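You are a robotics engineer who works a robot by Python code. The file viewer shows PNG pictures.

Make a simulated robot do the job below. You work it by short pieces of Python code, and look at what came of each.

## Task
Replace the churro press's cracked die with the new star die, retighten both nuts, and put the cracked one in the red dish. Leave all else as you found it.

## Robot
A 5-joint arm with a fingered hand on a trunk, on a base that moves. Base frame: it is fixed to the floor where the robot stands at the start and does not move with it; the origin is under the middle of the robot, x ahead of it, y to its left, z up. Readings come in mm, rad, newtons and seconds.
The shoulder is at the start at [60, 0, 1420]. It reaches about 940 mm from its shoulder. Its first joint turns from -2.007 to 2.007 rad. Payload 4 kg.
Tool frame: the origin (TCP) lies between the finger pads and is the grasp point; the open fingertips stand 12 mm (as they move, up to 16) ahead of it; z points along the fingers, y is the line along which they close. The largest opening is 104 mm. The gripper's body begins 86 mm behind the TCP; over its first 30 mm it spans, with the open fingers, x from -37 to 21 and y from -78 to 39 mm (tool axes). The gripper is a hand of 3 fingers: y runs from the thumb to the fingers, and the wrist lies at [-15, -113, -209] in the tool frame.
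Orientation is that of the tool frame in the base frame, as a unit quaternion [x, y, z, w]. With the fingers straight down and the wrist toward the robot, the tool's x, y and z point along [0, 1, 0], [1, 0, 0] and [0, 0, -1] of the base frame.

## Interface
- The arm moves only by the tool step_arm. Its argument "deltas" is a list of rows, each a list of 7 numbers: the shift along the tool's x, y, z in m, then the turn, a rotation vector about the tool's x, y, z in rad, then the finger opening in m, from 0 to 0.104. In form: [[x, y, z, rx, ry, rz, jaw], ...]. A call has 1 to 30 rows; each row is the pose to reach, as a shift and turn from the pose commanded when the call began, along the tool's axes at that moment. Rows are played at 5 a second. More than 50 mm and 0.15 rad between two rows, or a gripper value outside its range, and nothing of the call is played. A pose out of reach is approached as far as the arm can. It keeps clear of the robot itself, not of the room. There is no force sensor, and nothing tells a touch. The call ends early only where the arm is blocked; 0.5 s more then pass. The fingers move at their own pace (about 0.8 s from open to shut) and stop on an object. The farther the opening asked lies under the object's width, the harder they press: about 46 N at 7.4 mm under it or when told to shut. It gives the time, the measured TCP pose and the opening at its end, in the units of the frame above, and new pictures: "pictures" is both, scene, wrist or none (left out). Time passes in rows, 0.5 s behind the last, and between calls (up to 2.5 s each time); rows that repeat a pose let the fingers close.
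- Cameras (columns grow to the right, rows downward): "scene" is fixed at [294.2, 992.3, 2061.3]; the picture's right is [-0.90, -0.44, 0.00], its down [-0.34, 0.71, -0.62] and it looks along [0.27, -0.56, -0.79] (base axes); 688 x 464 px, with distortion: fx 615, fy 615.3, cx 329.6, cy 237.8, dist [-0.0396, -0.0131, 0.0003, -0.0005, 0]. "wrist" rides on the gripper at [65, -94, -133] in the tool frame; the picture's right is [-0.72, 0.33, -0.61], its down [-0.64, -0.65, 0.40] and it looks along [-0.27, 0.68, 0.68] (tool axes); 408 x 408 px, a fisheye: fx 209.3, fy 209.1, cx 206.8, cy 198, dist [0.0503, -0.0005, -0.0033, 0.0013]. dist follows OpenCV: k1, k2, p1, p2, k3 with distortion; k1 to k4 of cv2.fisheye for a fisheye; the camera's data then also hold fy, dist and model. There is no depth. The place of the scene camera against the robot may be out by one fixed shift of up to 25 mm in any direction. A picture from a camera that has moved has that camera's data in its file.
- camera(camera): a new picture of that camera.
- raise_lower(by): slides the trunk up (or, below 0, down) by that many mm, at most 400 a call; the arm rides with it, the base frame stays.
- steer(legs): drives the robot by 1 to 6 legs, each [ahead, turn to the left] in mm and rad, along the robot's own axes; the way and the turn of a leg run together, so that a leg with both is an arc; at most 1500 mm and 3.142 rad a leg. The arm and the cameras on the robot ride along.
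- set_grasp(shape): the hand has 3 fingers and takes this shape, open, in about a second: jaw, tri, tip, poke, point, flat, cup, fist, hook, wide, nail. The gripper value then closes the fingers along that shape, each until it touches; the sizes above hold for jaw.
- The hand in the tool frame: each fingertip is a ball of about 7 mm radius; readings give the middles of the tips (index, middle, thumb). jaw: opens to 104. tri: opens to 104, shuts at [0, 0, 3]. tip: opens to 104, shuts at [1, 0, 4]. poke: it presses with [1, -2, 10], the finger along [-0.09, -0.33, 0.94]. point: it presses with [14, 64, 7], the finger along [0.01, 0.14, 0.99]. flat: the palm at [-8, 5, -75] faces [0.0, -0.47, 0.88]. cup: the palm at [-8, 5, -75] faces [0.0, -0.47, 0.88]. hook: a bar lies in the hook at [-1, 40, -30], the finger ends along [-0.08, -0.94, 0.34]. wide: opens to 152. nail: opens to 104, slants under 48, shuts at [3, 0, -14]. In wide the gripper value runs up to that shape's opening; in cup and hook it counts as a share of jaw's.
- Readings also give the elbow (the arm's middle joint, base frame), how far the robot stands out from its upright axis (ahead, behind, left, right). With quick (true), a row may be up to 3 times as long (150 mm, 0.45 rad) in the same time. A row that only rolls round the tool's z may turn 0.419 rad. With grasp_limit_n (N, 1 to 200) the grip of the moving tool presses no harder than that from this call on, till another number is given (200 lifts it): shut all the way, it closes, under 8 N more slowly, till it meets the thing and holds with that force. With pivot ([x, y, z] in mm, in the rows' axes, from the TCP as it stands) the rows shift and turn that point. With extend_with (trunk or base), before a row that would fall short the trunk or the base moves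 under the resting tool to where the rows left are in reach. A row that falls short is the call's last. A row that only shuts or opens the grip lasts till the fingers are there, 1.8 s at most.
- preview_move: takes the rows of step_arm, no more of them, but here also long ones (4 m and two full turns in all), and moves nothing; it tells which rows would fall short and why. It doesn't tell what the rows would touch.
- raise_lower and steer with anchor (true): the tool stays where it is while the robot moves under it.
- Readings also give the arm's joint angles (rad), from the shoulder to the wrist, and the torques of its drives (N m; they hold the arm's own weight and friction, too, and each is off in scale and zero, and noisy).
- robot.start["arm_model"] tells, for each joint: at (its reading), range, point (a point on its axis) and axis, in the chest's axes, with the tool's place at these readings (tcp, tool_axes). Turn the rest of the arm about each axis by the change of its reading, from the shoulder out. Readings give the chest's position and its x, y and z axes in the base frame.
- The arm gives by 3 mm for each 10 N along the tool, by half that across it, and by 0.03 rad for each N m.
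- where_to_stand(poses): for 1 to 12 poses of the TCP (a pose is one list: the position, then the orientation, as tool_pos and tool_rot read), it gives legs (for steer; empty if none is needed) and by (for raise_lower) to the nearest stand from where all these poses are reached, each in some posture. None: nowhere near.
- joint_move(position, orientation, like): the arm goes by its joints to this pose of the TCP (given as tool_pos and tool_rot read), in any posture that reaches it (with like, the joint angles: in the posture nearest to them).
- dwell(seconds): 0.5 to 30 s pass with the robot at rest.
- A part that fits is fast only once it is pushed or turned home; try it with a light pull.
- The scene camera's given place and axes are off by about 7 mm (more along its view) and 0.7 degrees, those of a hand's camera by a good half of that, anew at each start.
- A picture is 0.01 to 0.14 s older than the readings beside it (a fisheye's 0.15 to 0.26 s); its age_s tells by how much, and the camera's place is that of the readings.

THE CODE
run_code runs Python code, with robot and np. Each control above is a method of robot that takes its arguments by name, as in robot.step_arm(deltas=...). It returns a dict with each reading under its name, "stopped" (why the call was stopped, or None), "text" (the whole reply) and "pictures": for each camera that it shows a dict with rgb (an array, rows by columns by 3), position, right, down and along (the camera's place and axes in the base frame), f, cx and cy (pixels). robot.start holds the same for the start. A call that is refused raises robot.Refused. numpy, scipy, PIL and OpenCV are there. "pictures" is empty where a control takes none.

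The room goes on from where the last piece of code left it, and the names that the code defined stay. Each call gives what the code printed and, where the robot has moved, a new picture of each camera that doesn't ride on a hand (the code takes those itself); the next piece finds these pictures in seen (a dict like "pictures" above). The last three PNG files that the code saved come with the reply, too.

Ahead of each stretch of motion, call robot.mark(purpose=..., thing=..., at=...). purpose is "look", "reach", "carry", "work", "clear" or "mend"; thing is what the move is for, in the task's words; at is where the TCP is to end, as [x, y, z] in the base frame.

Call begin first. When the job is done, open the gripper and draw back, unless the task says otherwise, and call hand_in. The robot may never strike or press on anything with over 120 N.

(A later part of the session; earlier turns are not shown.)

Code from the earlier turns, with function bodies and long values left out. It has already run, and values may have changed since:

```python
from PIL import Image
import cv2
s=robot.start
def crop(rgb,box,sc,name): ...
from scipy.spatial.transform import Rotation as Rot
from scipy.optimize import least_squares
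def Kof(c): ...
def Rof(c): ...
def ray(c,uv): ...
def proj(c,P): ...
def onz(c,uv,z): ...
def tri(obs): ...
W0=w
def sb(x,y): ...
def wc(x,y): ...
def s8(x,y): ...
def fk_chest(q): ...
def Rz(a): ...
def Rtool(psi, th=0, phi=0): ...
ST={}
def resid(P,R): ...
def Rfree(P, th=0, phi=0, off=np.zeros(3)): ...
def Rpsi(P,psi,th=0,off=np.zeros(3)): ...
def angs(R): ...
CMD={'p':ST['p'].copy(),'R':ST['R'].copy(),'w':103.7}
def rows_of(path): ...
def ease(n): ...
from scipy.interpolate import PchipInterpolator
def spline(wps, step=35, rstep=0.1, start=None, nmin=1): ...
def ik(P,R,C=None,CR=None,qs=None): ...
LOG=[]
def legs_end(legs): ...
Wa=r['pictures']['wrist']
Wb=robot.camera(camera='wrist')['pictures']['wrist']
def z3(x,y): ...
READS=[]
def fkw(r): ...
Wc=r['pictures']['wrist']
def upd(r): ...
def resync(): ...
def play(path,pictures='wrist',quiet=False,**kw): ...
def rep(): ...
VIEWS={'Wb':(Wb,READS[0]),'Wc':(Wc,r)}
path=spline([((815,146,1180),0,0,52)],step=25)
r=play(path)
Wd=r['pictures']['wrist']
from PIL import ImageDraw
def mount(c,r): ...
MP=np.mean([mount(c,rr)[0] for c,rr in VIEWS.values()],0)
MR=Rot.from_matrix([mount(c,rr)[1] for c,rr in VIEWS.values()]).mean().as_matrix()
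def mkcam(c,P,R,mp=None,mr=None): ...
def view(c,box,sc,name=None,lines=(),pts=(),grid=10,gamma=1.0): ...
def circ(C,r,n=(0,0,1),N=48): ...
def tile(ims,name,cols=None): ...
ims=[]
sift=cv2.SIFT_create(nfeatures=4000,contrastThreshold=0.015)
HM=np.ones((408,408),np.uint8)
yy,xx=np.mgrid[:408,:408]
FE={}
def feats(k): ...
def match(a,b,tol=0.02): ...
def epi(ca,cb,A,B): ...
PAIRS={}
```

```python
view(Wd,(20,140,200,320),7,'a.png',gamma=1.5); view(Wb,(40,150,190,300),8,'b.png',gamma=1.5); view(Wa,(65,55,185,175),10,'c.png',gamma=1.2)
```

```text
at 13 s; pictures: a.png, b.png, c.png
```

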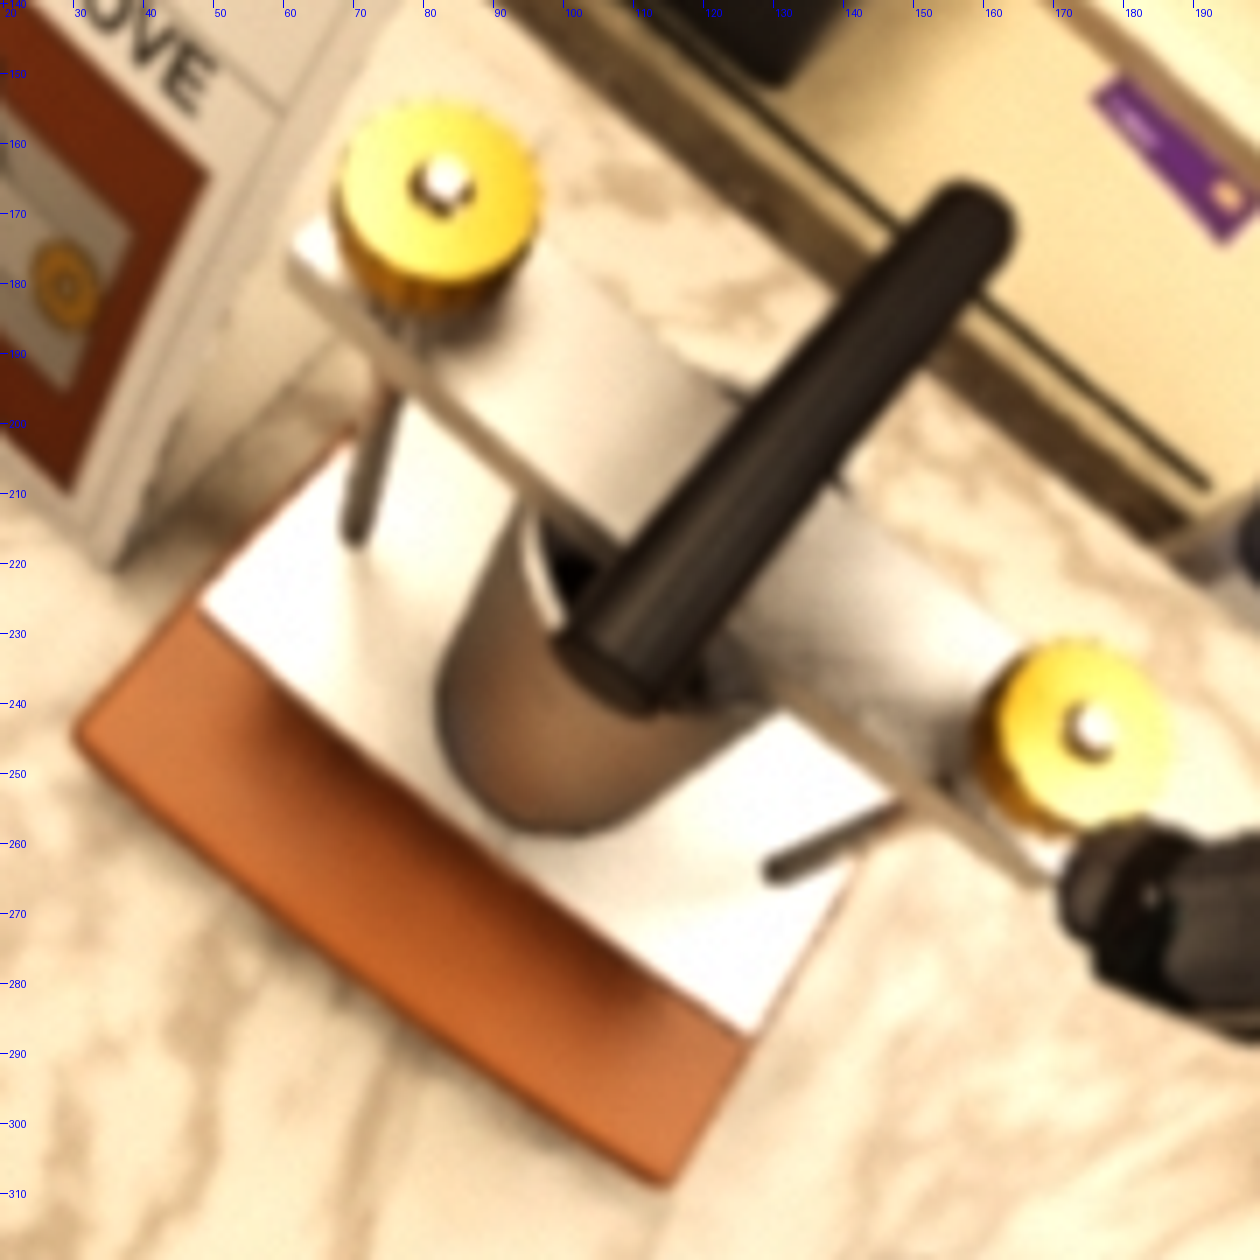

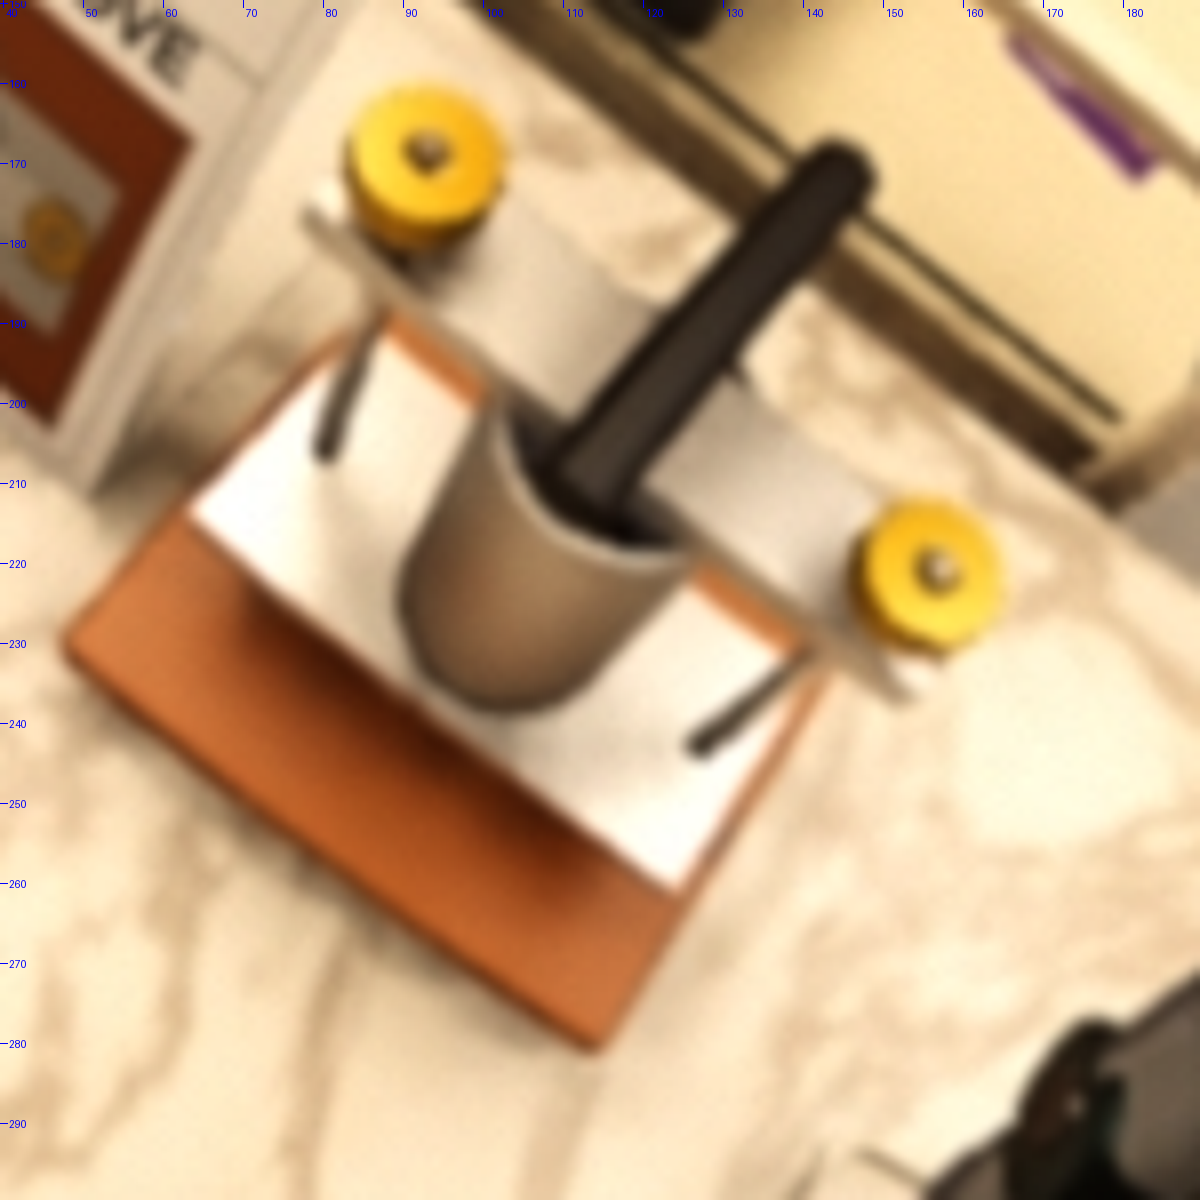

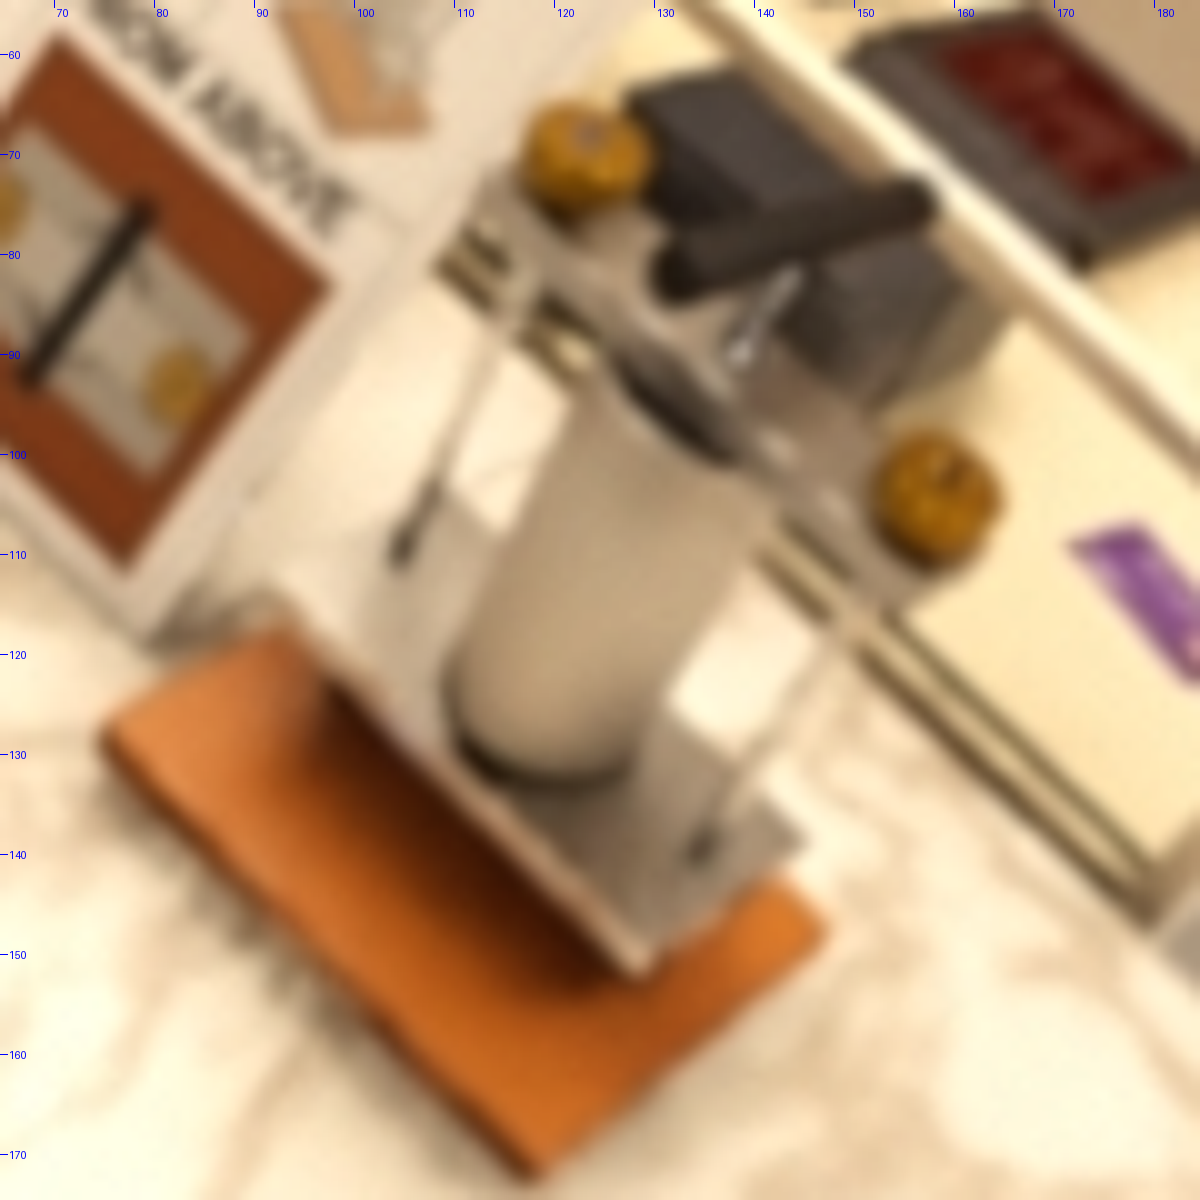

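```python
def px(box,sc): return lambda x,y:(box[0]+(x+.5)/sc-.5,box[1]+(y+.5)/sc-.5)
d_=px((20,140),7); b_=px((40,150),8); a_=px((65,55),10)
MAN={
'tipL':{'Wd':d_(445,178),'Wb':b_(430,146),'Wa':a_(594,130)},
'tipR':{'Wd':d_(1094,724),'Wb':b_(941,568),'Wa':a_(953,471)},
'nutL':{'Wd':d_(440,190),'Wb':b_(427,155)},
'nutR':{'Wd':d_(1086,733),'Wb':b_(934,572)},
'footL':{'Wd':d_(356,535),'Wb':b_(326,453),'Wa':a_(401,557)},
'footR':{'Wd':d_(776,872),'Wb':b_(698,747),'Wa':a_(698,856)},
'plL':{'Wd':d_(197,603),'Wb':b_(185,511)},
'plR':{'Wd':d_(752,1040),'Wb':b_(682,898),'Wa':a_(640,965)},
'bL':{'Wd':d_(74,735),'Wb':b_(62,643),'Wa':a_(100,730)},
'bR':{'Wd':d_(666,1190),'Wb':b_(597,1052),'Wa':a_(540,1170)},
'cbL':{'Wd':d_(290,247),'Wb':b_(305,200)},
'cbR':{'Wd':d_(1048,876),'Wb':b_(912,696)},
'hN':{'Wd':d_(608,668),'Wb':b_(585,492),'Wa':a_(672,275)},
'hF':{'Wd':d_(968,220),'Wb':b_(838,172),'Wa':a_(920,198)},
'sheet':{'Wd':d_(112,570),'Wb':b_(88,498),'Wa':a_(145,648)},
'star':{'Wd':z3(503,1088),'Wb':z3(471,979),'Wa':wc(294,427)},
}
TIPS=[('Wb',0,(211.3,190.4)),('Wc',0,(214.3,197.7)),('Wd',0,(203.8,217.0)),('Wb',2,(163.7,305.5)),('Wc',2,(165.5,300)),('Wd',2,(180,266.5))]
MP0=np.array([63.8,-94.2,-131.8]); MR0=MR.copy()
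def prior_pose(k):
    c,rr=VIEWS[k]; P1=np.array(rr['tool_pos']); R1=Rot.from_quat(rr['tool_rot']).as_matrix()
    R2=Rof(c)@MR0.T; P2=c['position']-R2@MP0
    if k in('Wa','W0'): return (P1+P2)/2,Rot.from_matrix([R1,R2]).mean().as_matrix()
    P3,R3=fkw(rr); return (P1+P2+P3)/3,Rot.from_matrix([R1,R2,R3]).mean().as_matrix()
def BA(keys,tipw=0.5,show=True):
    global MP,MR
    pp={k:prior_pose(k) for k in keys}; names=[n for n in MAN if sum(k in keys for k in MAN[n])>1]
    def cams(x):
        mp=MP0+x[:3]; mr=MR0@Rot.from_rotvec(x[3:6]/200).as_matrix(); cs={}
        for i,k in enumerate(keys):
            v=x[9+6*i:15+6*i]; cs[k]=mkcam(VIEWS[k][0],pp[k][0]+v[:3],Rot.from_rotvec(v[3:]/200).as_matrix()@pp[k][1],mp,mr)
        return mp,mr,cs
    c0=mkcam(Wd,np.zeros(3),np.eye(3),np.zeros(3),np.eye(3))
    prs=[(a,b,ray(c0,A).reshape(-1,3),ray(c0,B).reshape(-1,3)) for (a,b),(A,B) in PAIRS.items() if a in keys and b in keys and len(A)>3]
    rays={n:[(k,ray(c0,u)) for k,u in MAN[n].items() if k in keys] for n in names}
    def f(x,out=False):
        mp,mr,cs=cams(x); Rs={k:np.array([c['right'],c['down'],c['along']]).T for k,c in cs.items()}
        res=[x[:3]/3,x[3:6]/200/0.005,x[6:9]/[1,1,2]]
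        for i,k in enumerate(keys):
            v=x[9+6*i:15+6*i]; res+= [v[:3]/(0.5 if k not in('Wa','W0') else 1.0),v[3:]/200/0.0015]
        for a,b,ra,rb in prs:
            ra=ra@Rs[a].T; rb=rb@Rs[b].T; t=cs[b]['position']-cs[a]['position']; t/=np.linalg.norm(t)
            na=np.cross(t,ra); nb=np.cross(t,rb); e=209*np.sum(na*rb,1)/np.sqrt(np.sum(na**2,1)+np.sum(nb**2,1))/0.3
            res.append(np.sign(e)*np.sqrt(np.log1p(e*e))*min(1,np.sqrt(80/len(e))))
        X={}
        for n in names:
            A=np.zeros((3,3));b=np.zeros(3); ds=[(cs[k]['position'],Rs[k]@d) for k,d in rays[n]]
            for o,d in ds: M=(np.eye(3)-np.outer(d,d)); A+=M;b+=M@o
            Xn=np.linalg.solve(A,b); e=np.concatenate([np.cross(Xn-o,d)/np.linalg.norm(Xn-o)*209 for o,d in ds]); X[n]=(Xn,np.abs(e).max()); res.append(e/0.6)
        ct=mkcam(Wd,np.zeros(3),np.eye(3),mp,mr)
        for k,j,u in TIPS: res.append((proj(ct,np.array(VIEWS[k][1]['fingertips'][j])+x[6:9])-u)*tipw)
        return X if out else np.concatenate(res)
    o=least_squares(f,np.zeros(9+6*len(keys))); MP,MR,cs=cams(o.x); X=f(o.x,True)
    cov=np.linalg.inv(o.jac.T@o.jac)
    if show:
        print('mount',o.x[:3],'+-',np.sqrt(np.diag(cov))[:3],'rot',np.degrees(o.x[3:6]/200),'tipoff',o.x[6:9])
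        for n,(v,e) in X.items(): print(n,v,round(e,2))
    return cs,{n:v[0] for n,v in X.items()}
CS,X=BA(['W0','Wa','Wb','Wc','Wd'])
```

```text
mount [-2.87  2.93 -1.53] +- [1.32 1.38 2.07] rot [-0.26 -0.09 -0.11] tipoff [ 0.08 -0.54  0.49]
tipL [ 838.22  261.79 1134.  ] 0.26
tipR [ 826.06  142.77 1133.46] 0.31
nutL [ 841.15  262.94 1125.91] 0.05
nutR [ 824.06  143.61 1134.06] 0.1
footL [836.64 260.61 993.31] 0.13
footR [825.28 143.22 990.73] 0.13
plL [806.13 281.39 985.29] 0.29
plR [788.87 131.26 986.98] 0.8
bL [774.   297.21 932.99] 0.09
bR [754.47 122.11 936.55] 0.2
cbL [ 827.83  278.36 1109.36] 0.12
cbR [ 811.1   131.33 1111.23] 0.04
hN [ 789.44  206.31 1151.52] 1.16
hF [ 873.35  198.17 1152.67] 0.38
sheet [813.77 316.45 922.42] 0.18
star [700.81   0.38 949.59] 0.09
at 13 s; pictures: none, as the robot has not moved
```

```python
PC=(X['tipL']+X['tipR'])/2; PC[2]=0; U=X['tipL']-X['tipR']; U[2]=0; print(np.linalg.norm(U)); U/=np.linalg.norm(U); V=np.array([U[1],-U[0],0]); Z=np.array([0,0,1.])
print(PC,np.degrees(np.arctan2(V[1],V[0])))
def pf(u,v,z): return PC+u*U+v*V+z*Z
def seg(a,b,n=12): return np.linspace(a,b,n)
def rect(hu,hv,z): return np.vstack([seg(pf(-hu,-hv,z),pf(hu,-hv,z)),seg(pf(hu,-hv,z),pf(hu,hv,z)),seg(pf(hu,hv,z),pf(-hu,hv,z)),seg(pf(-hu,hv,z),pf(-hu,-hv,z))])
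def model(zn=1130,zb=1119,rn=14,zc=1111,tc=8,hw=15,rb=28,zp=988):
    L=[]
    for u in (-60,60): L+=[circ(pf(u,0,zn),rn),circ(pf(u,0,zb),rn),circ(pf(u,0,1133.7),3),circ(pf(u,0,zp),3)]
    L+=[rect(75,hw,zc),rect(75,hw,zc-tc),rect(75,35,zp),circ(pf(0,0,zc-tc),rb),circ(pf(0,0,zp+4),rb),circ(pf(0,-43,1152),7,V),circ(pf(0,43,1152),7,V)]
    return L
L=model()
view(CS['Wd'],(20,140,200,320),7,'a.png',lines=L,gamma=1.5); view(CS['Wb'],(40,150,190,300),8,'b.png',lines=L,gamma=1.5); view(CS['Wa'],(65,55,185,175),10,'c.png',lines=L,gamma=1.0)
```

```text
119.6450544314883
[832.14 202.28   0.  ] -5.835720888855068
at 13 s; pictures: a.png, b.png, c.png
```

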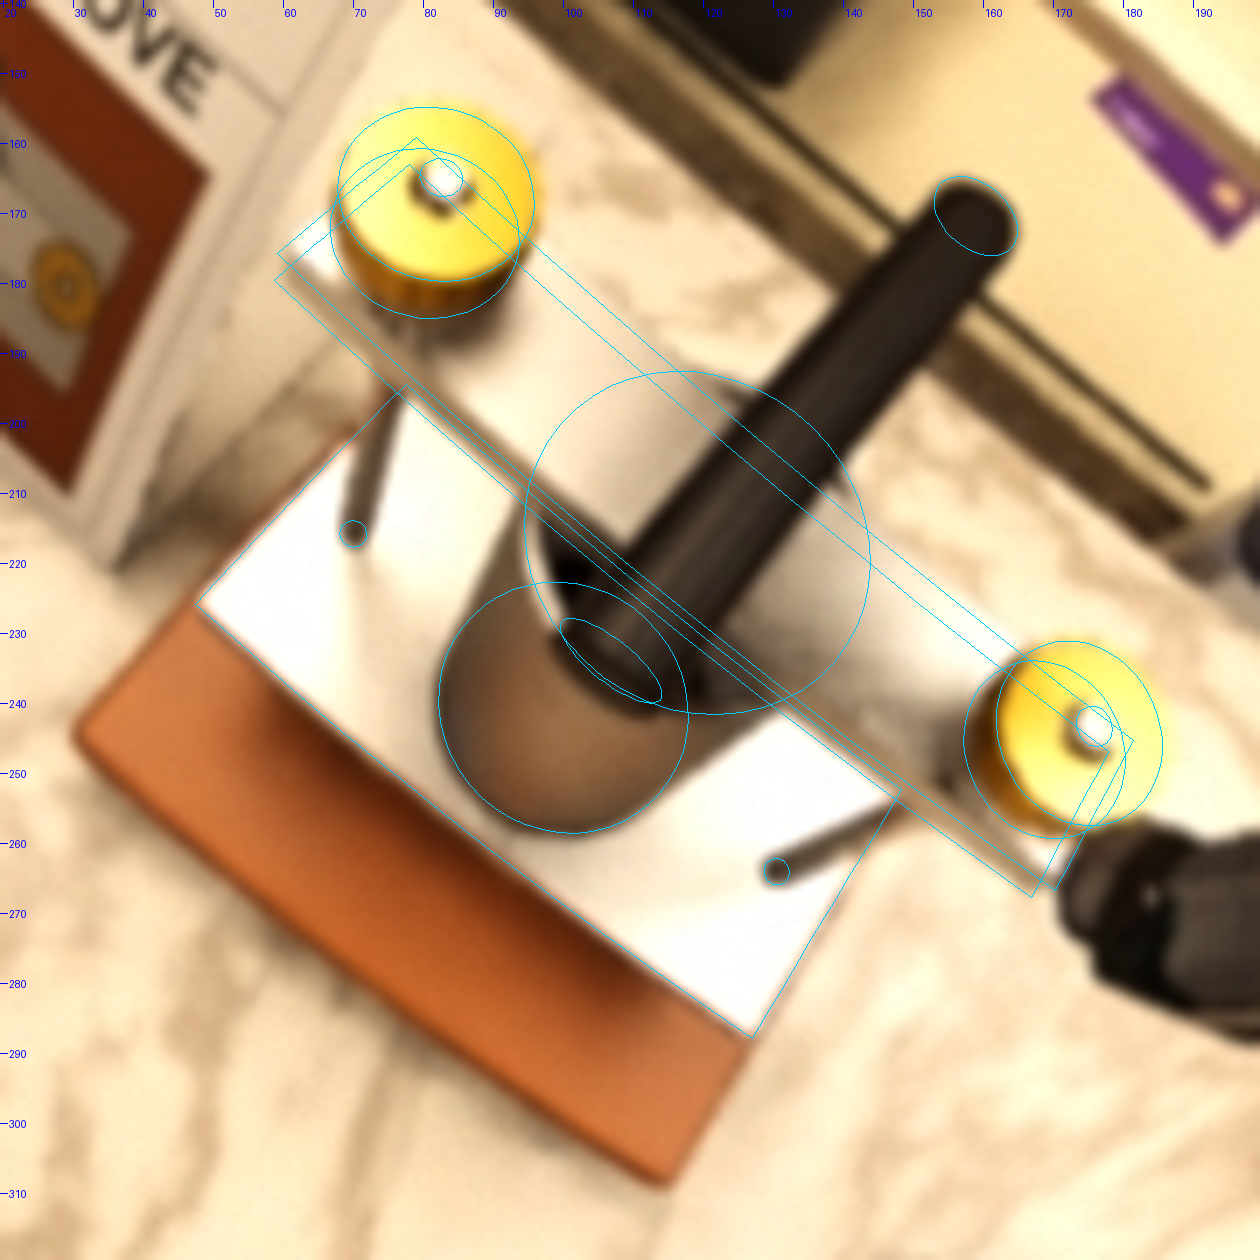

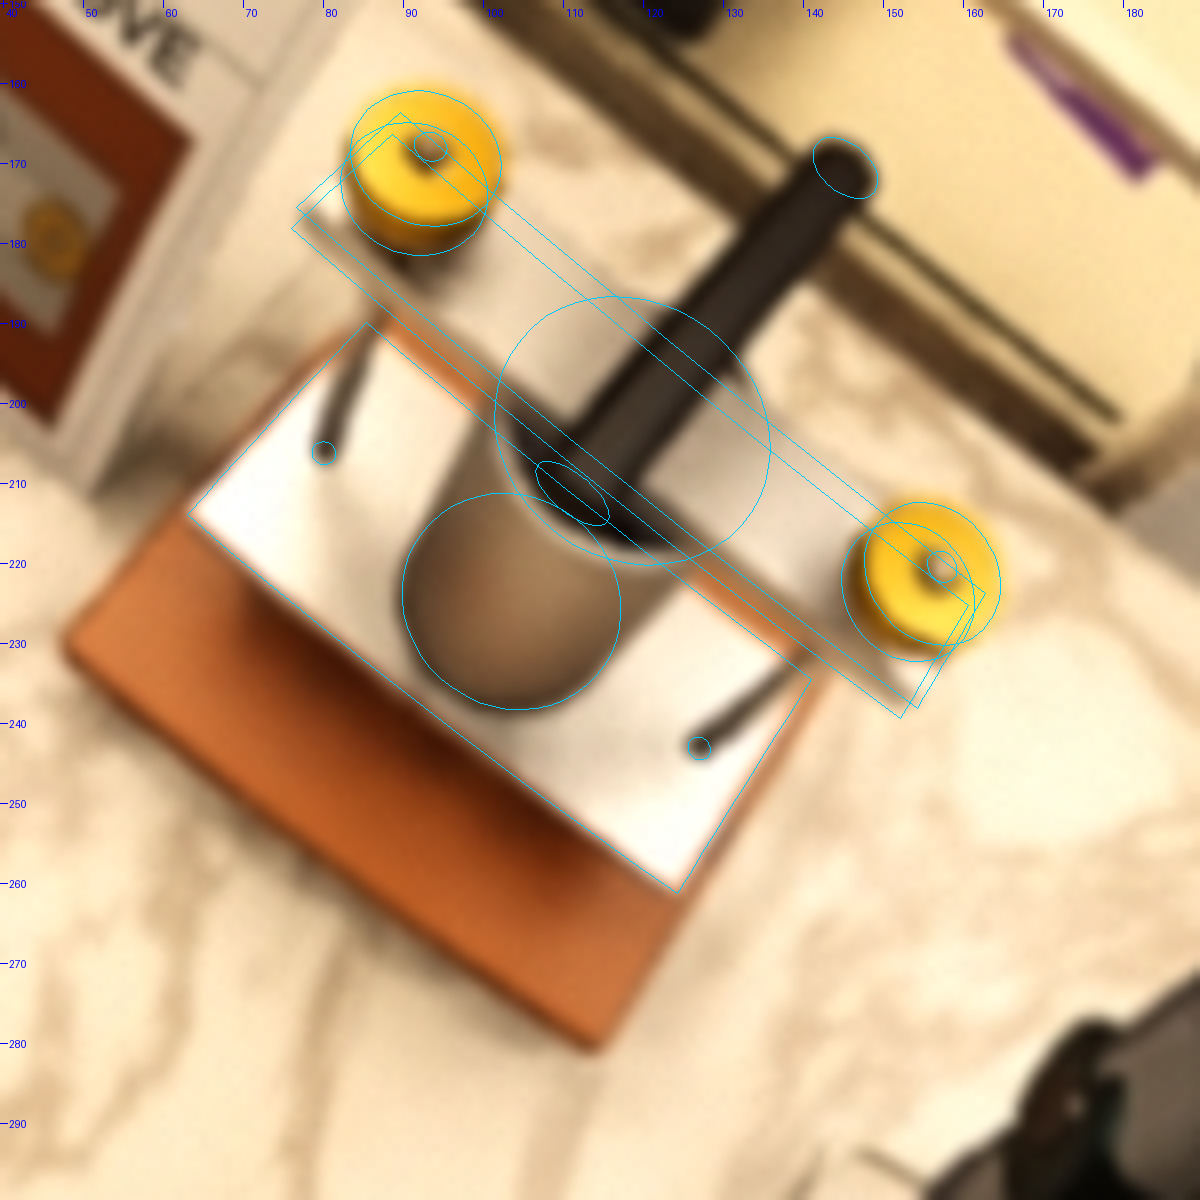

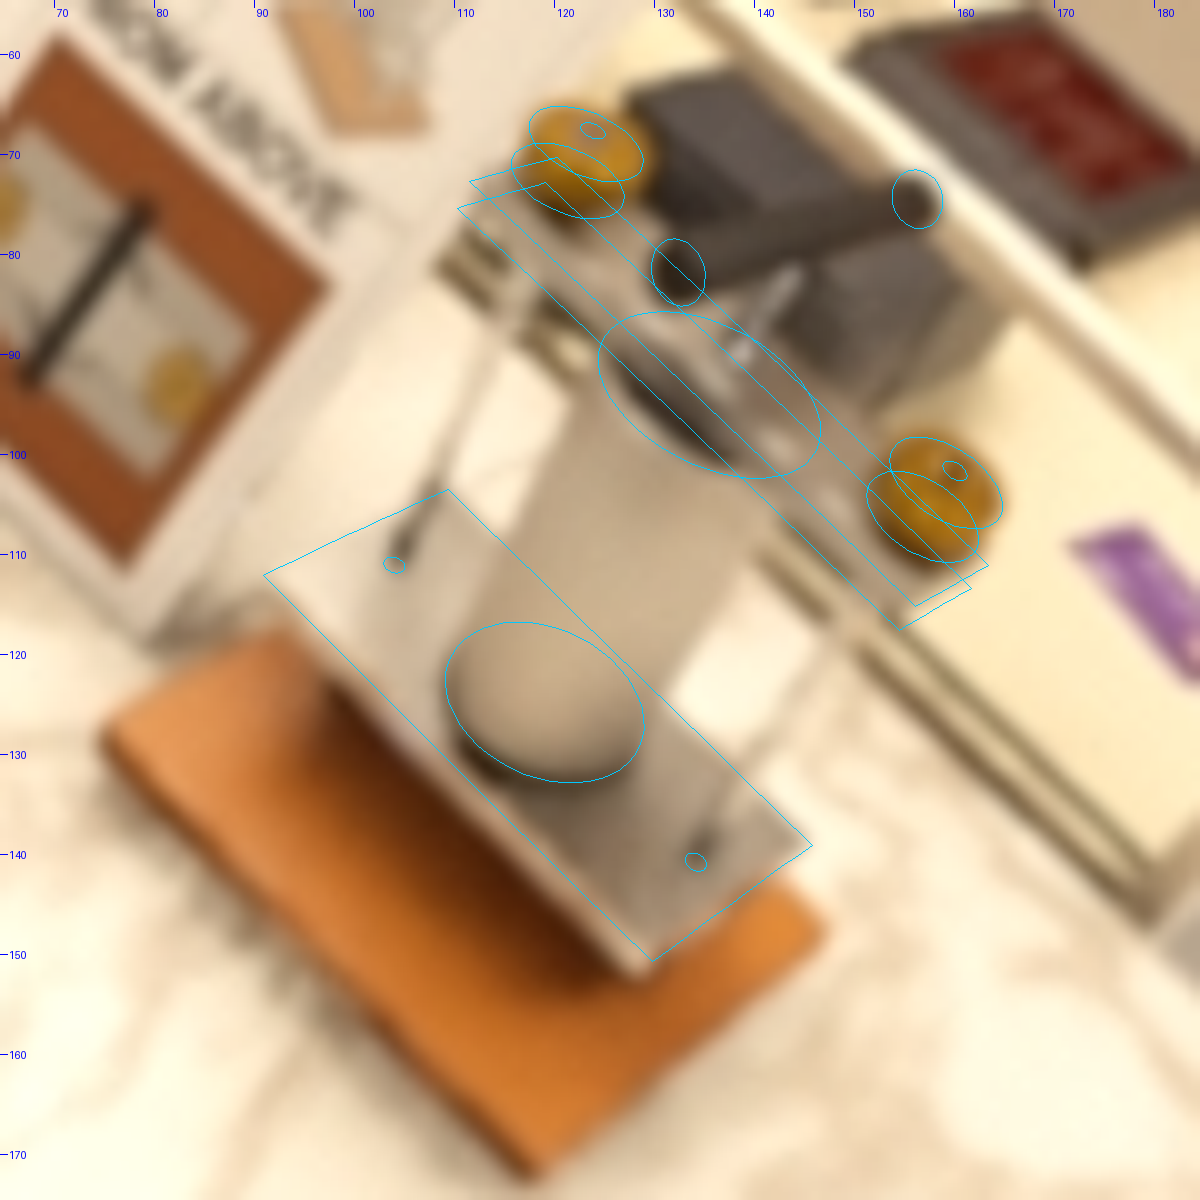

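```python
OFF=np.array([0.3,0,3.5])
def spline(wps,step=35,rstep=0.12,off=np.zeros(3),nmin=1,start=None):
    if start is None:
        _,th,phi=angs(CMD['R']); start=(CMD['p']+CMD['R']@off,th,phi,CMD['w']); p0=(CMD['p'],CMD['R'],0)
    else:
        R=Rfree(start[0],start[1],start[2],off)[0]; p0=(np.array(start[0])-R@off,R,0)
    Vv=np.array([[*w[0],w[1],w[2],w[3]] for w in [start]+list(wps)],float)
    d=[max(np.linalg.norm(Vv[i+1,:3]-Vv[i,:3])/step,np.hypot(Vv[i+1,3]-Vv[i,3],1.5*(Vv[i+1,4]-Vv[i,4]))/rstep,1e-3) for i in range(len(Vv)-1)]
    u=np.r_[0,np.cumsum(d)]; f=PchipInterpolator(u,Vv); n=max(nmin,int(np.ceil(u[-1])))
    while True:
        path=[]
        for t in ease(n)*u[-1]:
            v=f(min(t,u[-1])); R=Rfree(v[:3],v[3],v[4],off)[0]; path.append((v[:3]-R@off,R,float(np.clip(v[5],0,104))))
        pp=[p0]+path
        if all(np.linalg.norm(a[0]-b[0])<48 and Rot.from_matrix(a[1].T@b[1]).magnitude()<0.147 for a,b in zip(pp,pp[1:])): return path
        n+=1
def snap(k,r=None):
    r=r or ST['r']; c=r['pictures'].get('wrist') or robot.camera(camera='wrist')['pictures']['wrist']
    VIEWS[k]=(c,r); FE.pop(k,None); CS[k]=mkcam(c,*prior_pose(k)); return CS[k]
TH=0.04; NR=pf(-60,0,1125.8); NL=pf(60,0,1125.8)
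for ps in (-54,-30,-6,16): print(ps,np.degrees(Rpsi(NR,np.radians(ps),TH,OFF)[1]))
phA=Rpsi(NR,np.radians(-52),TH,OFF)[1]
path=spline([(NR+[0,0,19],TH,phA,52)],off=OFF); print(len(path))
pv=robot.preview_move(deltas=rows_of(path)); print(pv['text'])
if 'every row' in pv['text']:
    r=play(path); print(r['fingertips']); c=snap('We'); view(c,(20,100,280,360),5,'a.png',lines=model(1131,1120),gamma=1.3)
```

```text
-54 48.230878230162986
-30 17.403566410050505
-6 0.2936719599033414
16 -14.81387118959745
11
every row is in reach
fingertips at the last pose, as now bent (base frame): [[845.0, 117.0, 1143.0], [791.0, 119.0, 1175.0], [805.0, 168.0, 1147.0]]
t 15.2 p [ 823.4  141.1 1147.9] err [-0.61  0.21  0.79] fkerr [ 0.08  0.95 -0.03] roterr [ 0.28 -0.04 -0.13] ang [-52.12   2.48  44.16] w 49.3 tq [-0.09, -15.31, -3.4, -0.93, 0.05]
[[-0.7, 33.4, 3.8], [-9.3, -3.9, -46.9], [0.0, -33.7, 3.5]]
at 15 s; pictures: scene, a.png
```

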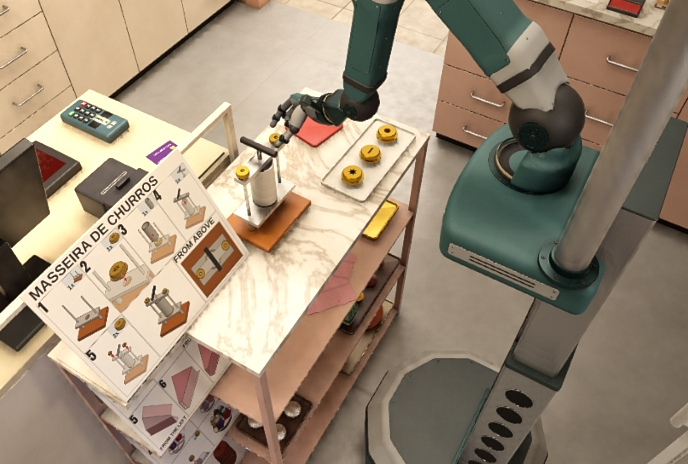

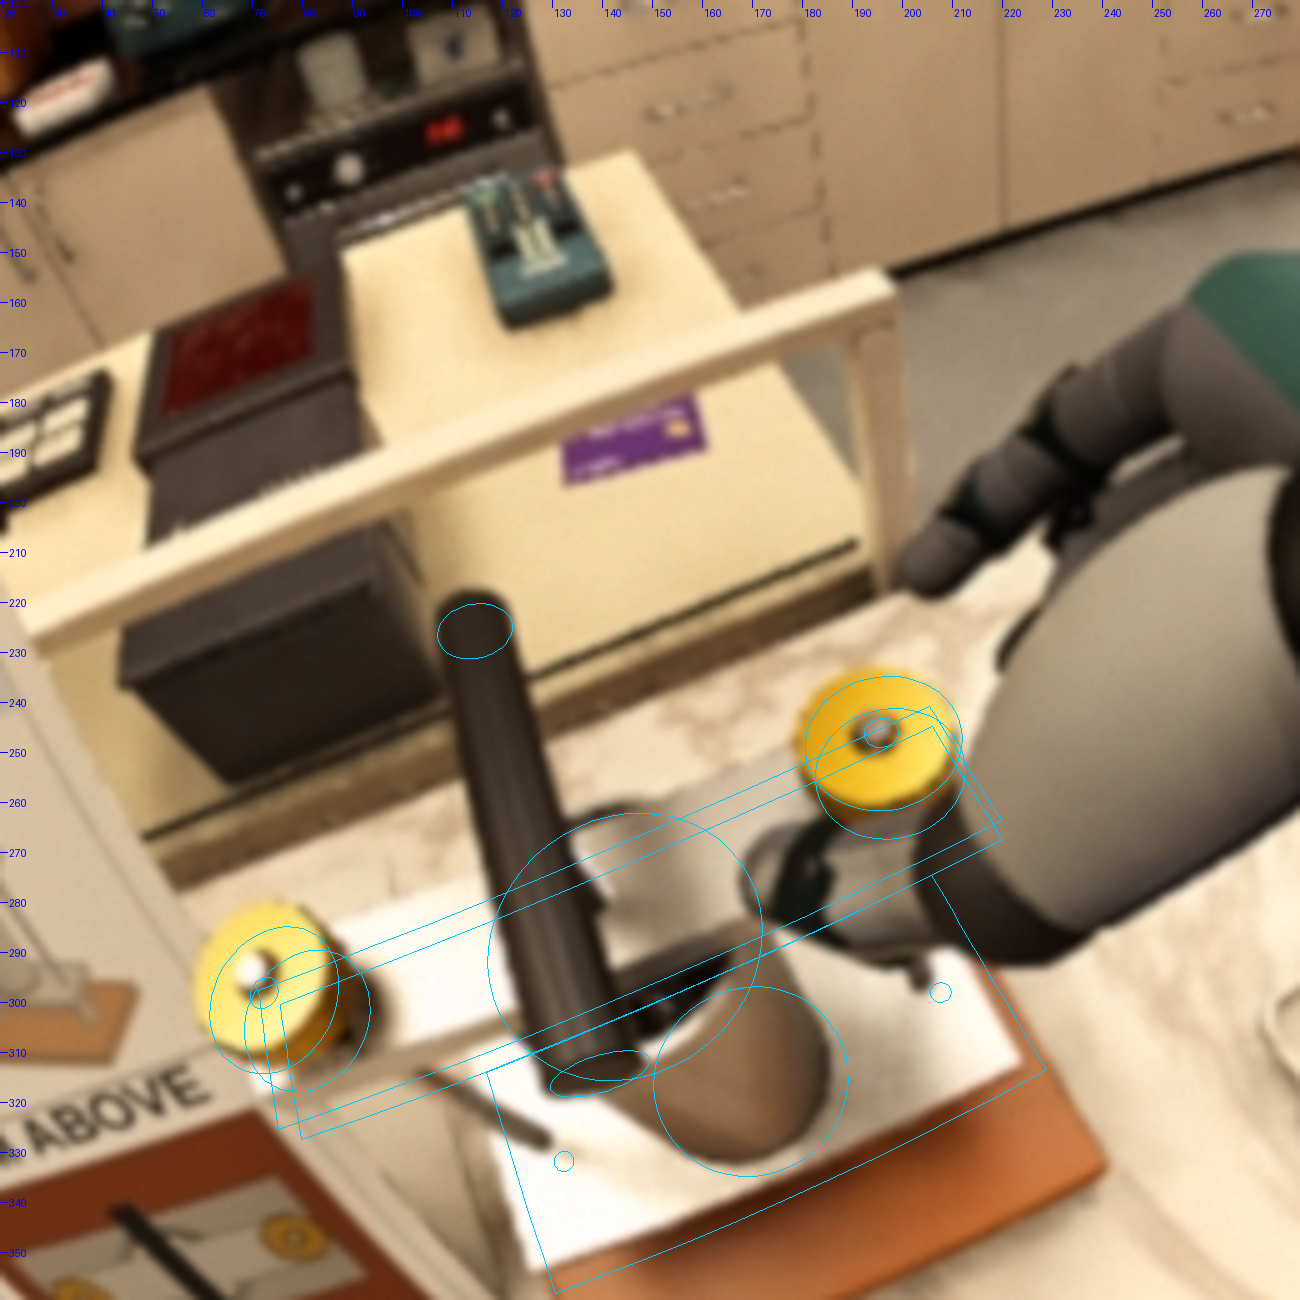

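```python
rc=robot.camera(camera='wrist'); print(rc['text'],{k:v for k,v in rc['pictures']['wrist'].items() if k!='rgb'}); print({k:v for k,v in VIEWS['We'][0].items() if k!='rgb'})
VIEWS['We']=(rc['pictures']['wrist'],ST['r']); c=CS['We']=mkcam(VIEWS['We'][0],*prior_pose('We'))
view(c,(50,190,250,370),6,'a.png',lines=model(1131,1120),gamma=1.3)
```

```text
taken {'position': array([ 733.8,  180.6, 1291.2]), 'right': array([-0.55, -0.83, -0.07]), 'down': array([-0.56,  0.43, -0.71]), 'along': array([ 0.62, -0.34, -0.7 ]), 'f': 209.3, 'cx': 206.8, 'cy': 198.0, 'fy': 209.1, 'dist': array([ 0.05, -0.  , -0.  ,  0.  ]), 'model': 'fisheye', 'age_s': 0.224}
{'position': array([ 733.8,  180.6, 1291.2]), 'right': array([-0.55, -0.83, -0.07]), 'down': array([-0.56,  0.43, -0.71]), 'along': array([ 0.62, -0.34, -0.7 ]), 'f': 209.3, 'cx': 206.8, 'cy': 198.0, 'fy': 209.1, 'dist': array([ 0.05, -0.  , -0.  ,  0.  ]), 'model': 'fisheye', 'age_s': 0.224}
at 15 s; pictures: a.png
```

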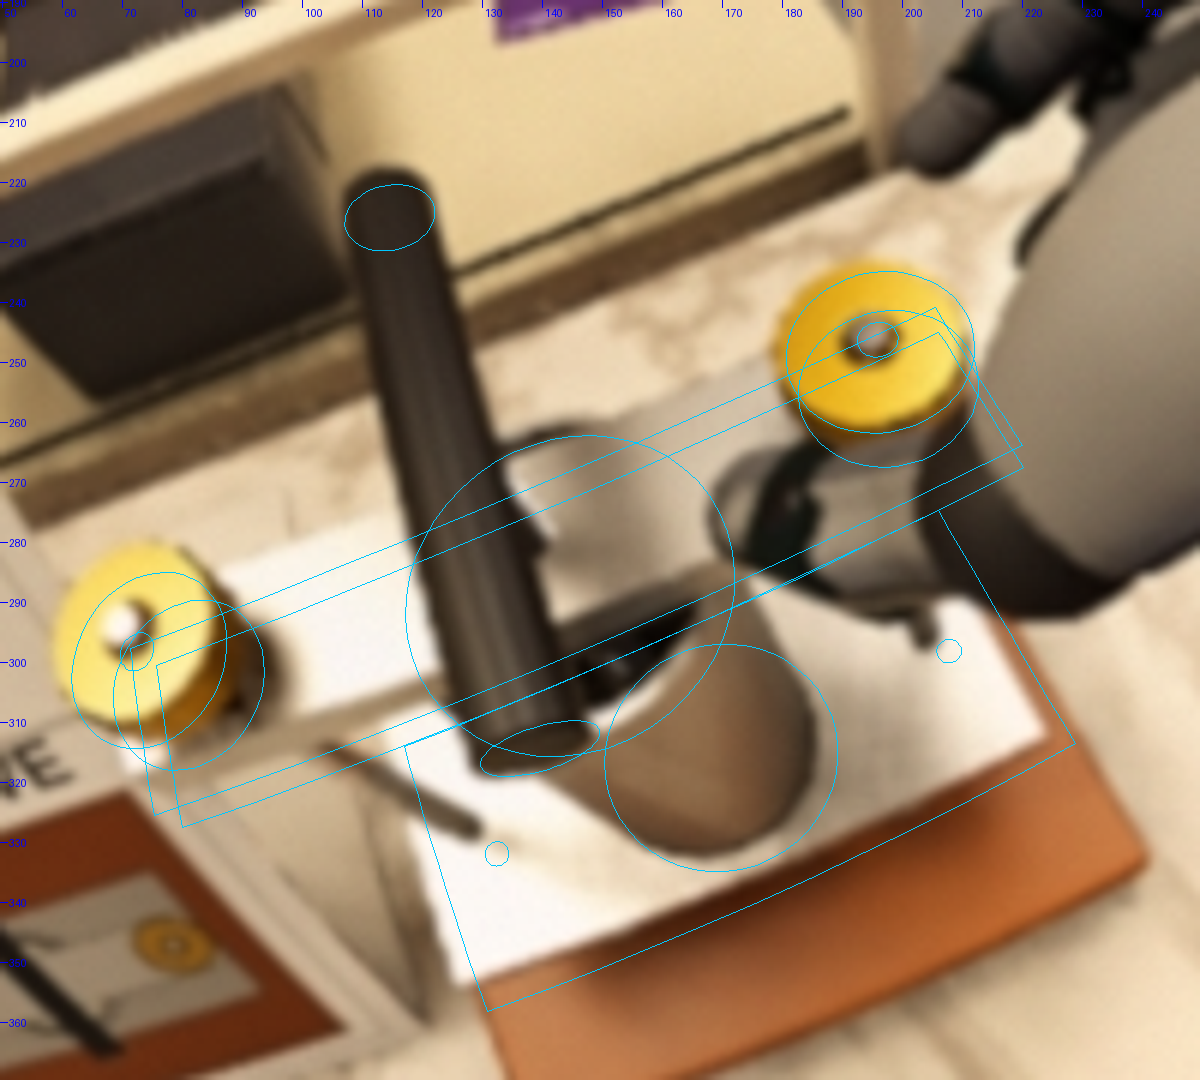

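```python
e_=px((50,190),6)
for n,u in dict(tipL=(121,625),tipR=(871,336),footL=(472,829),footR=(925,640),plL=(455,985),plR=(1049,737),bR=(1150,858)).items(): MAN[n]['We']=e_(*u)
for n in ('nutL','nutR','cbL','cbR'): MAN.pop(n,None)
for a in ('Wb','Wd','Wa'):
    PAIRS[a,'We']=match(a,'We',0.03); print(a,len(PAIRS[a,'We'][0]))
TIPS.append(('We',0,(206.4,213.0))); TIPS.append(('We',2,(177,275.3)))
CS,X=BA(['W0','Wa','Wb','Wc','Wd','We'])
def dev(k):
    c=mkcam(VIEWS[k][0],*prior_pose(k)); print(k,CS[k]['position']-c['position'],np.degrees(Rot.from_matrix(Rof(CS[k])@Rof(c).T).as_rotvec()))
for k in CS: dev(k)
```

```text
Wb 225
Wd 287
Wa 130
mount [-0.59  3.73 -3.78] +- [0.77 1.24 1.41] rot [-0.54  0.56 -0.13] tipoff [ 0.15  0.24 -1.49]
tipL [ 840.75  260.44 1136.52] 0.39
tipR [ 826.74  141.45 1137.09] 1.35
footL [839.71 258.42 996.19] 0.15
footR [827.11 141.31 994.29] 0.4
plL [808.06 278.5  993.57] 0.41
plR [790.98 129.73 990.06] 0.91
bL [777.9  295.2  935.06] 0.09
bR [756.97 120.32 939.2 ] 0.39
hN [ 791.43  205.67 1154.29] 1.19
hF [ 875.29  196.68 1155.86] 0.41
sheet [817.9  313.96 924.57] 0.17
star [701.59  -0.78 953.44] 0.12
W0 [-0.46  0.33  0.04] [ 0.02 -0.14  0.05]
Wa [-1.12  1.7  -0.11] [ 0.1  -0.1  -0.09]
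Wb [ 0.18 -0.16 -0.13] [ 0.14 -0.1  -0.28]
Wc [-0.56  0.75  0.2 ] [ 0.24 -0.12 -0.02]
Wd [ 0.65 -1.16  0.35] [ 0.09 -0.05 -0.23]
We [ 0.88 -0.14  0.25] [-0.53  0.51  0.74]
at 15 s; pictures: none, as the robot has not moved
```

```python
old=VIEWS['We'][0]
r=upd(robot.dwell(seconds=0.5)); rep(); print(r['joint angles'],LOG[-1][1]['joint angles'])
c=snap('Wf',r)
def shift(c1,c2,box):
    g=[cv2.cvtColor(x['rgb'],cv2.COLOR_RGB2GRAY)[box[1]:box[3],box[0]:box[2]].astype(np.float32) for x in (c1,c2)]
    w=np.eye(2,3,dtype=np.float32); cc,w=cv2.findTransformECC(g[0],g[1],w,cv2.MOTION_TRANSLATION,(3,100,1e-5),None,1); return w[:,2],cc
print(shift(old,c,(55,275,100,320)),shift(old,c,(100,120,160,200)),shift(old,c,(176,228,212,262)))
print(ST['r']['fingertips'])
```

```text
t 15.7 p [ 823.3  141.  1147.9] err [-0.71  0.11  0.79] fkerr [-0.51 -0.03 -1.1 ] roterr [ 0.28 -0.04 -0.13] ang [-52.12   2.48  44.16] w 49.3 tq [0.0, -16.13, -3.48, -0.84, -0.05]
[0.063, 0.763, 0.0, 2.258, 0.0, -0.808, 1.052] [0.061, 0.761, 0.0, 2.258, 0.0, -0.808, 1.052]
(array([1.66, 3.39], dtype=float32), 0.9519704172490601) (array([0.01, 3.74], dtype=float32), 0.9854112488724283) (array([0.93, 0.47], dtype=float32), 0.9454047340029377)
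[[-0.7, 33.4, 3.8], [-9.3, -3.9, -46.9], [0.0, -33.7, 3.5]]
at 16 s; pictures: scene
```

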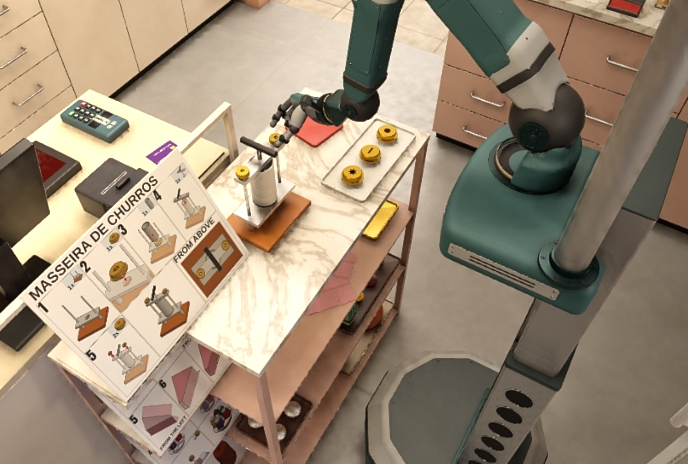

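```python
import inspect
LAG={'Wa':3,'Wc':3,'Wd':2.5,'We':10,'W0':1.5}
def BA(keys,tipw=0.5,show=True):
    global MP,MR
    pp={k:prior_pose(k) for k in keys}; names=[n for n in MAN if sum(k in keys for k in MAN[n])>1]
    def cams(x):
        mp=MP0+x[:3]; mr=MR0@Rot.from_rotvec(x[3:6]/200).as_matrix(); cs={}
        for i,k in enumerate(keys):
            v=x[9+6*i:15+6*i]; cs[k]=mkcam(VIEWS[k][0],pp[k][0]+v[:3],Rot.from_rotvec(v[3:]/200).as_matrix()@pp[k][1],mp,mr)
        return mp,mr,cs
    c0=mkcam(Wd,np.zeros(3),np.eye(3),np.zeros(3),np.eye(3))
    prs=[(a,b,ray(c0,A).reshape(-1,3),ray(c0,B).reshape(-1,3)) for (a,b),(A,B) in PAIRS.items() if a in keys and b in keys and len(A)>3]
    rays={n:[(k,ray(c0,u)) for k,u in MAN[n].items() if k in keys] for n in names}
    def f(x,out=False):
        mp,mr,cs=cams(x); Rs={k:np.array([c['right'],c['down'],c['along']]).T for k,c in cs.items()}
        res=[x[:3]/3,x[3:6]/200/0.005,x[6:9]/[1,1,2]]
        for i,k in enumerate(keys):
            v=x[9+6*i:15+6*i]; g=LAG.get(k,1); res+= [v[:3]/(0.6*g),v[3:]/200/(0.002*np.sqrt(g))]
        for a,b,ra,rb in prs:
            ra=ra@Rs[a].T; rb=rb@Rs[b].T; t=cs[b]['position']-cs[a]['position']; t/=np.linalg.norm(t)
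            na=np.cross(t,ra); nb=np.cross(t,rb); e=209*np.sum(na*rb,1)/np.sqrt(np.sum(na**2,1)+np.sum(nb**2,1))/0.3
            res.append(np.sign(e)*np.sqrt(np.log1p(e*e))*min(1,np.sqrt(80/len(e))))
        X={}
        for n in names:
            A=np.zeros((3,3));b=np.zeros(3); ds=[(cs[k]['position'],Rs[k]@d) for k,d in rays[n]]
            for o,d in ds: M=(np.eye(3)-np.outer(d,d)); A+=M;b+=M@o
            Xn=np.linalg.solve(A,b); e=np.concatenate([np.cross(Xn-o,d)/np.linalg.norm(Xn-o)*209 for o,d in ds]); X[n]=(Xn,np.abs(e).max()); res.append(e/0.6)
        ct=mkcam(Wd,np.zeros(3),np.eye(3),mp,mr)
        for k,j,u in TIPS: res.append((proj(ct,np.array(VIEWS[k][1]['fingertips'][j])+x[6:9])-u)*tipw/np.sqrt(LAG.get(k,1)))
        return X if out else np.concatenate(res)
    o=least_squares(f,np.zeros(9+6*len(keys))); MP,MR,cs=cams(o.x); X=f(o.x,True)
    cov=np.linalg.inv(o.jac.T@o.jac)
    if show:
        print('mount',o.x[:3],'+-',np.sqrt(np.diag(cov))[:3],'rot',np.degrees(o.x[3:6]/200),'tipoff',o.x[6:9])
        for n,(v,e) in X.items(): print(n,v,round(e,2))
    return cs,{n:v[0] for n,v in X.items()}
def track(a,b,u,h=7,guess=None):
    g=[cv2.cvtColor(VIEWS[k][0]['rgb'],cv2.COLOR_RGB2GRAY) for k in (a,b)]
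    p0=np.array([[u]],np.float32); p1=p0.copy() if guess is None else np.array([[guess]],np.float32)
    p1,st,er=cv2.calcOpticalFlowPyrLK(g[0],g[1],p0,p1,winSize=(2*h+1,2*h+1),maxLevel=1,flags=cv2.OPTFLOW_USE_INITIAL_FLOW); return tuple(p1[0,0])
for n in MAN:
    if 'We' in MAN[n]: MAN[n]['Wf']=track('We','Wf',MAN[n]['We'],5); print(n,np.subtract(MAN[n]['Wf'],MAN[n]['We']))
for a in ('Wb','Wd','Wa'): PAIRS[a,'Wf']=match(a,'Wf',0.02)
TIPS=[t if t[0]!='We' else ('Wf',t[1],t[2]) for t in TIPS]
CS,X=BA(['W0','Wa','Wb','Wc','Wd','Wf'])
for k in CS: dev(k)
PC=(X['tipL']+X['tipR'])/2; PC[2]=0; U=X['tipL']-X['tipR']; U[2]=0; print(np.linalg.norm(U)); U/=np.linalg.norm(U); V=np.array([U[1],-U[0],0])
print(PC,np.degrees(np.arctan2(V[1],V[0])))
view(CS['Wf'],(50,190,250,370),6,'a.png',lines=model(1131,1120),gamma=1.3)
```

```text
tipL [1.58 2.98]
tipR [ 0.81 -0.06]
footL [3.34 3.12]
footR [2.92 0.05]
plL [3.9  3.27]
plR [3.92 0.74]
bR [4.31 0.65]
mount [-2.94  3.44 -1.26] +- [0.91 1.35 1.56] rot [-0.32  0.03 -0.1 ] tipoff [-0.12 -0.57  0.48]
tipL [ 838.86  261.11 1134.13] 0.24
tipR [ 826.35  142.17 1133.82] 0.44
footL [837.41 259.68 993.48] 0.1
footR [826.58 142.23 990.51] 0.68
plL [805.97 279.76 989.54] 0.37
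plR [789.75 130.5  987.03] 0.84
bL [774.94 296.19 933.01] 0.08
bR [755.64 121.06 936.27] 0.47
hN [ 790.01  205.83 1151.68] 1.13
hF [ 873.77  197.56 1152.91] 0.4
sheet [814.71 315.32 922.45] 0.17
star [701.39  -0.3  949.98] 0.1
W0 [-0.31  0.12  0.07] [ 0.01 -0.03  0.03]
Wa [0.2  0.84 0.39] [-0.12 -0.03  0.01]
Wb [ 0.13 -0.21 -0.15] [-0.01 -0.03 -0.11]
Wc [-1.05  1.1   0.2 ] [ 0.09 -0.07  0.14]
Wd [0.68 0.01 0.16] [-0.08  0.08 -0.05]
Wf [-0.02 -0.12 -0.01] [0.03 0.01 0.1 ]
119.60206684571747
[832.61 201.64   0.  ] -6.0068932925589
at 16 s; pictures: a.png
```

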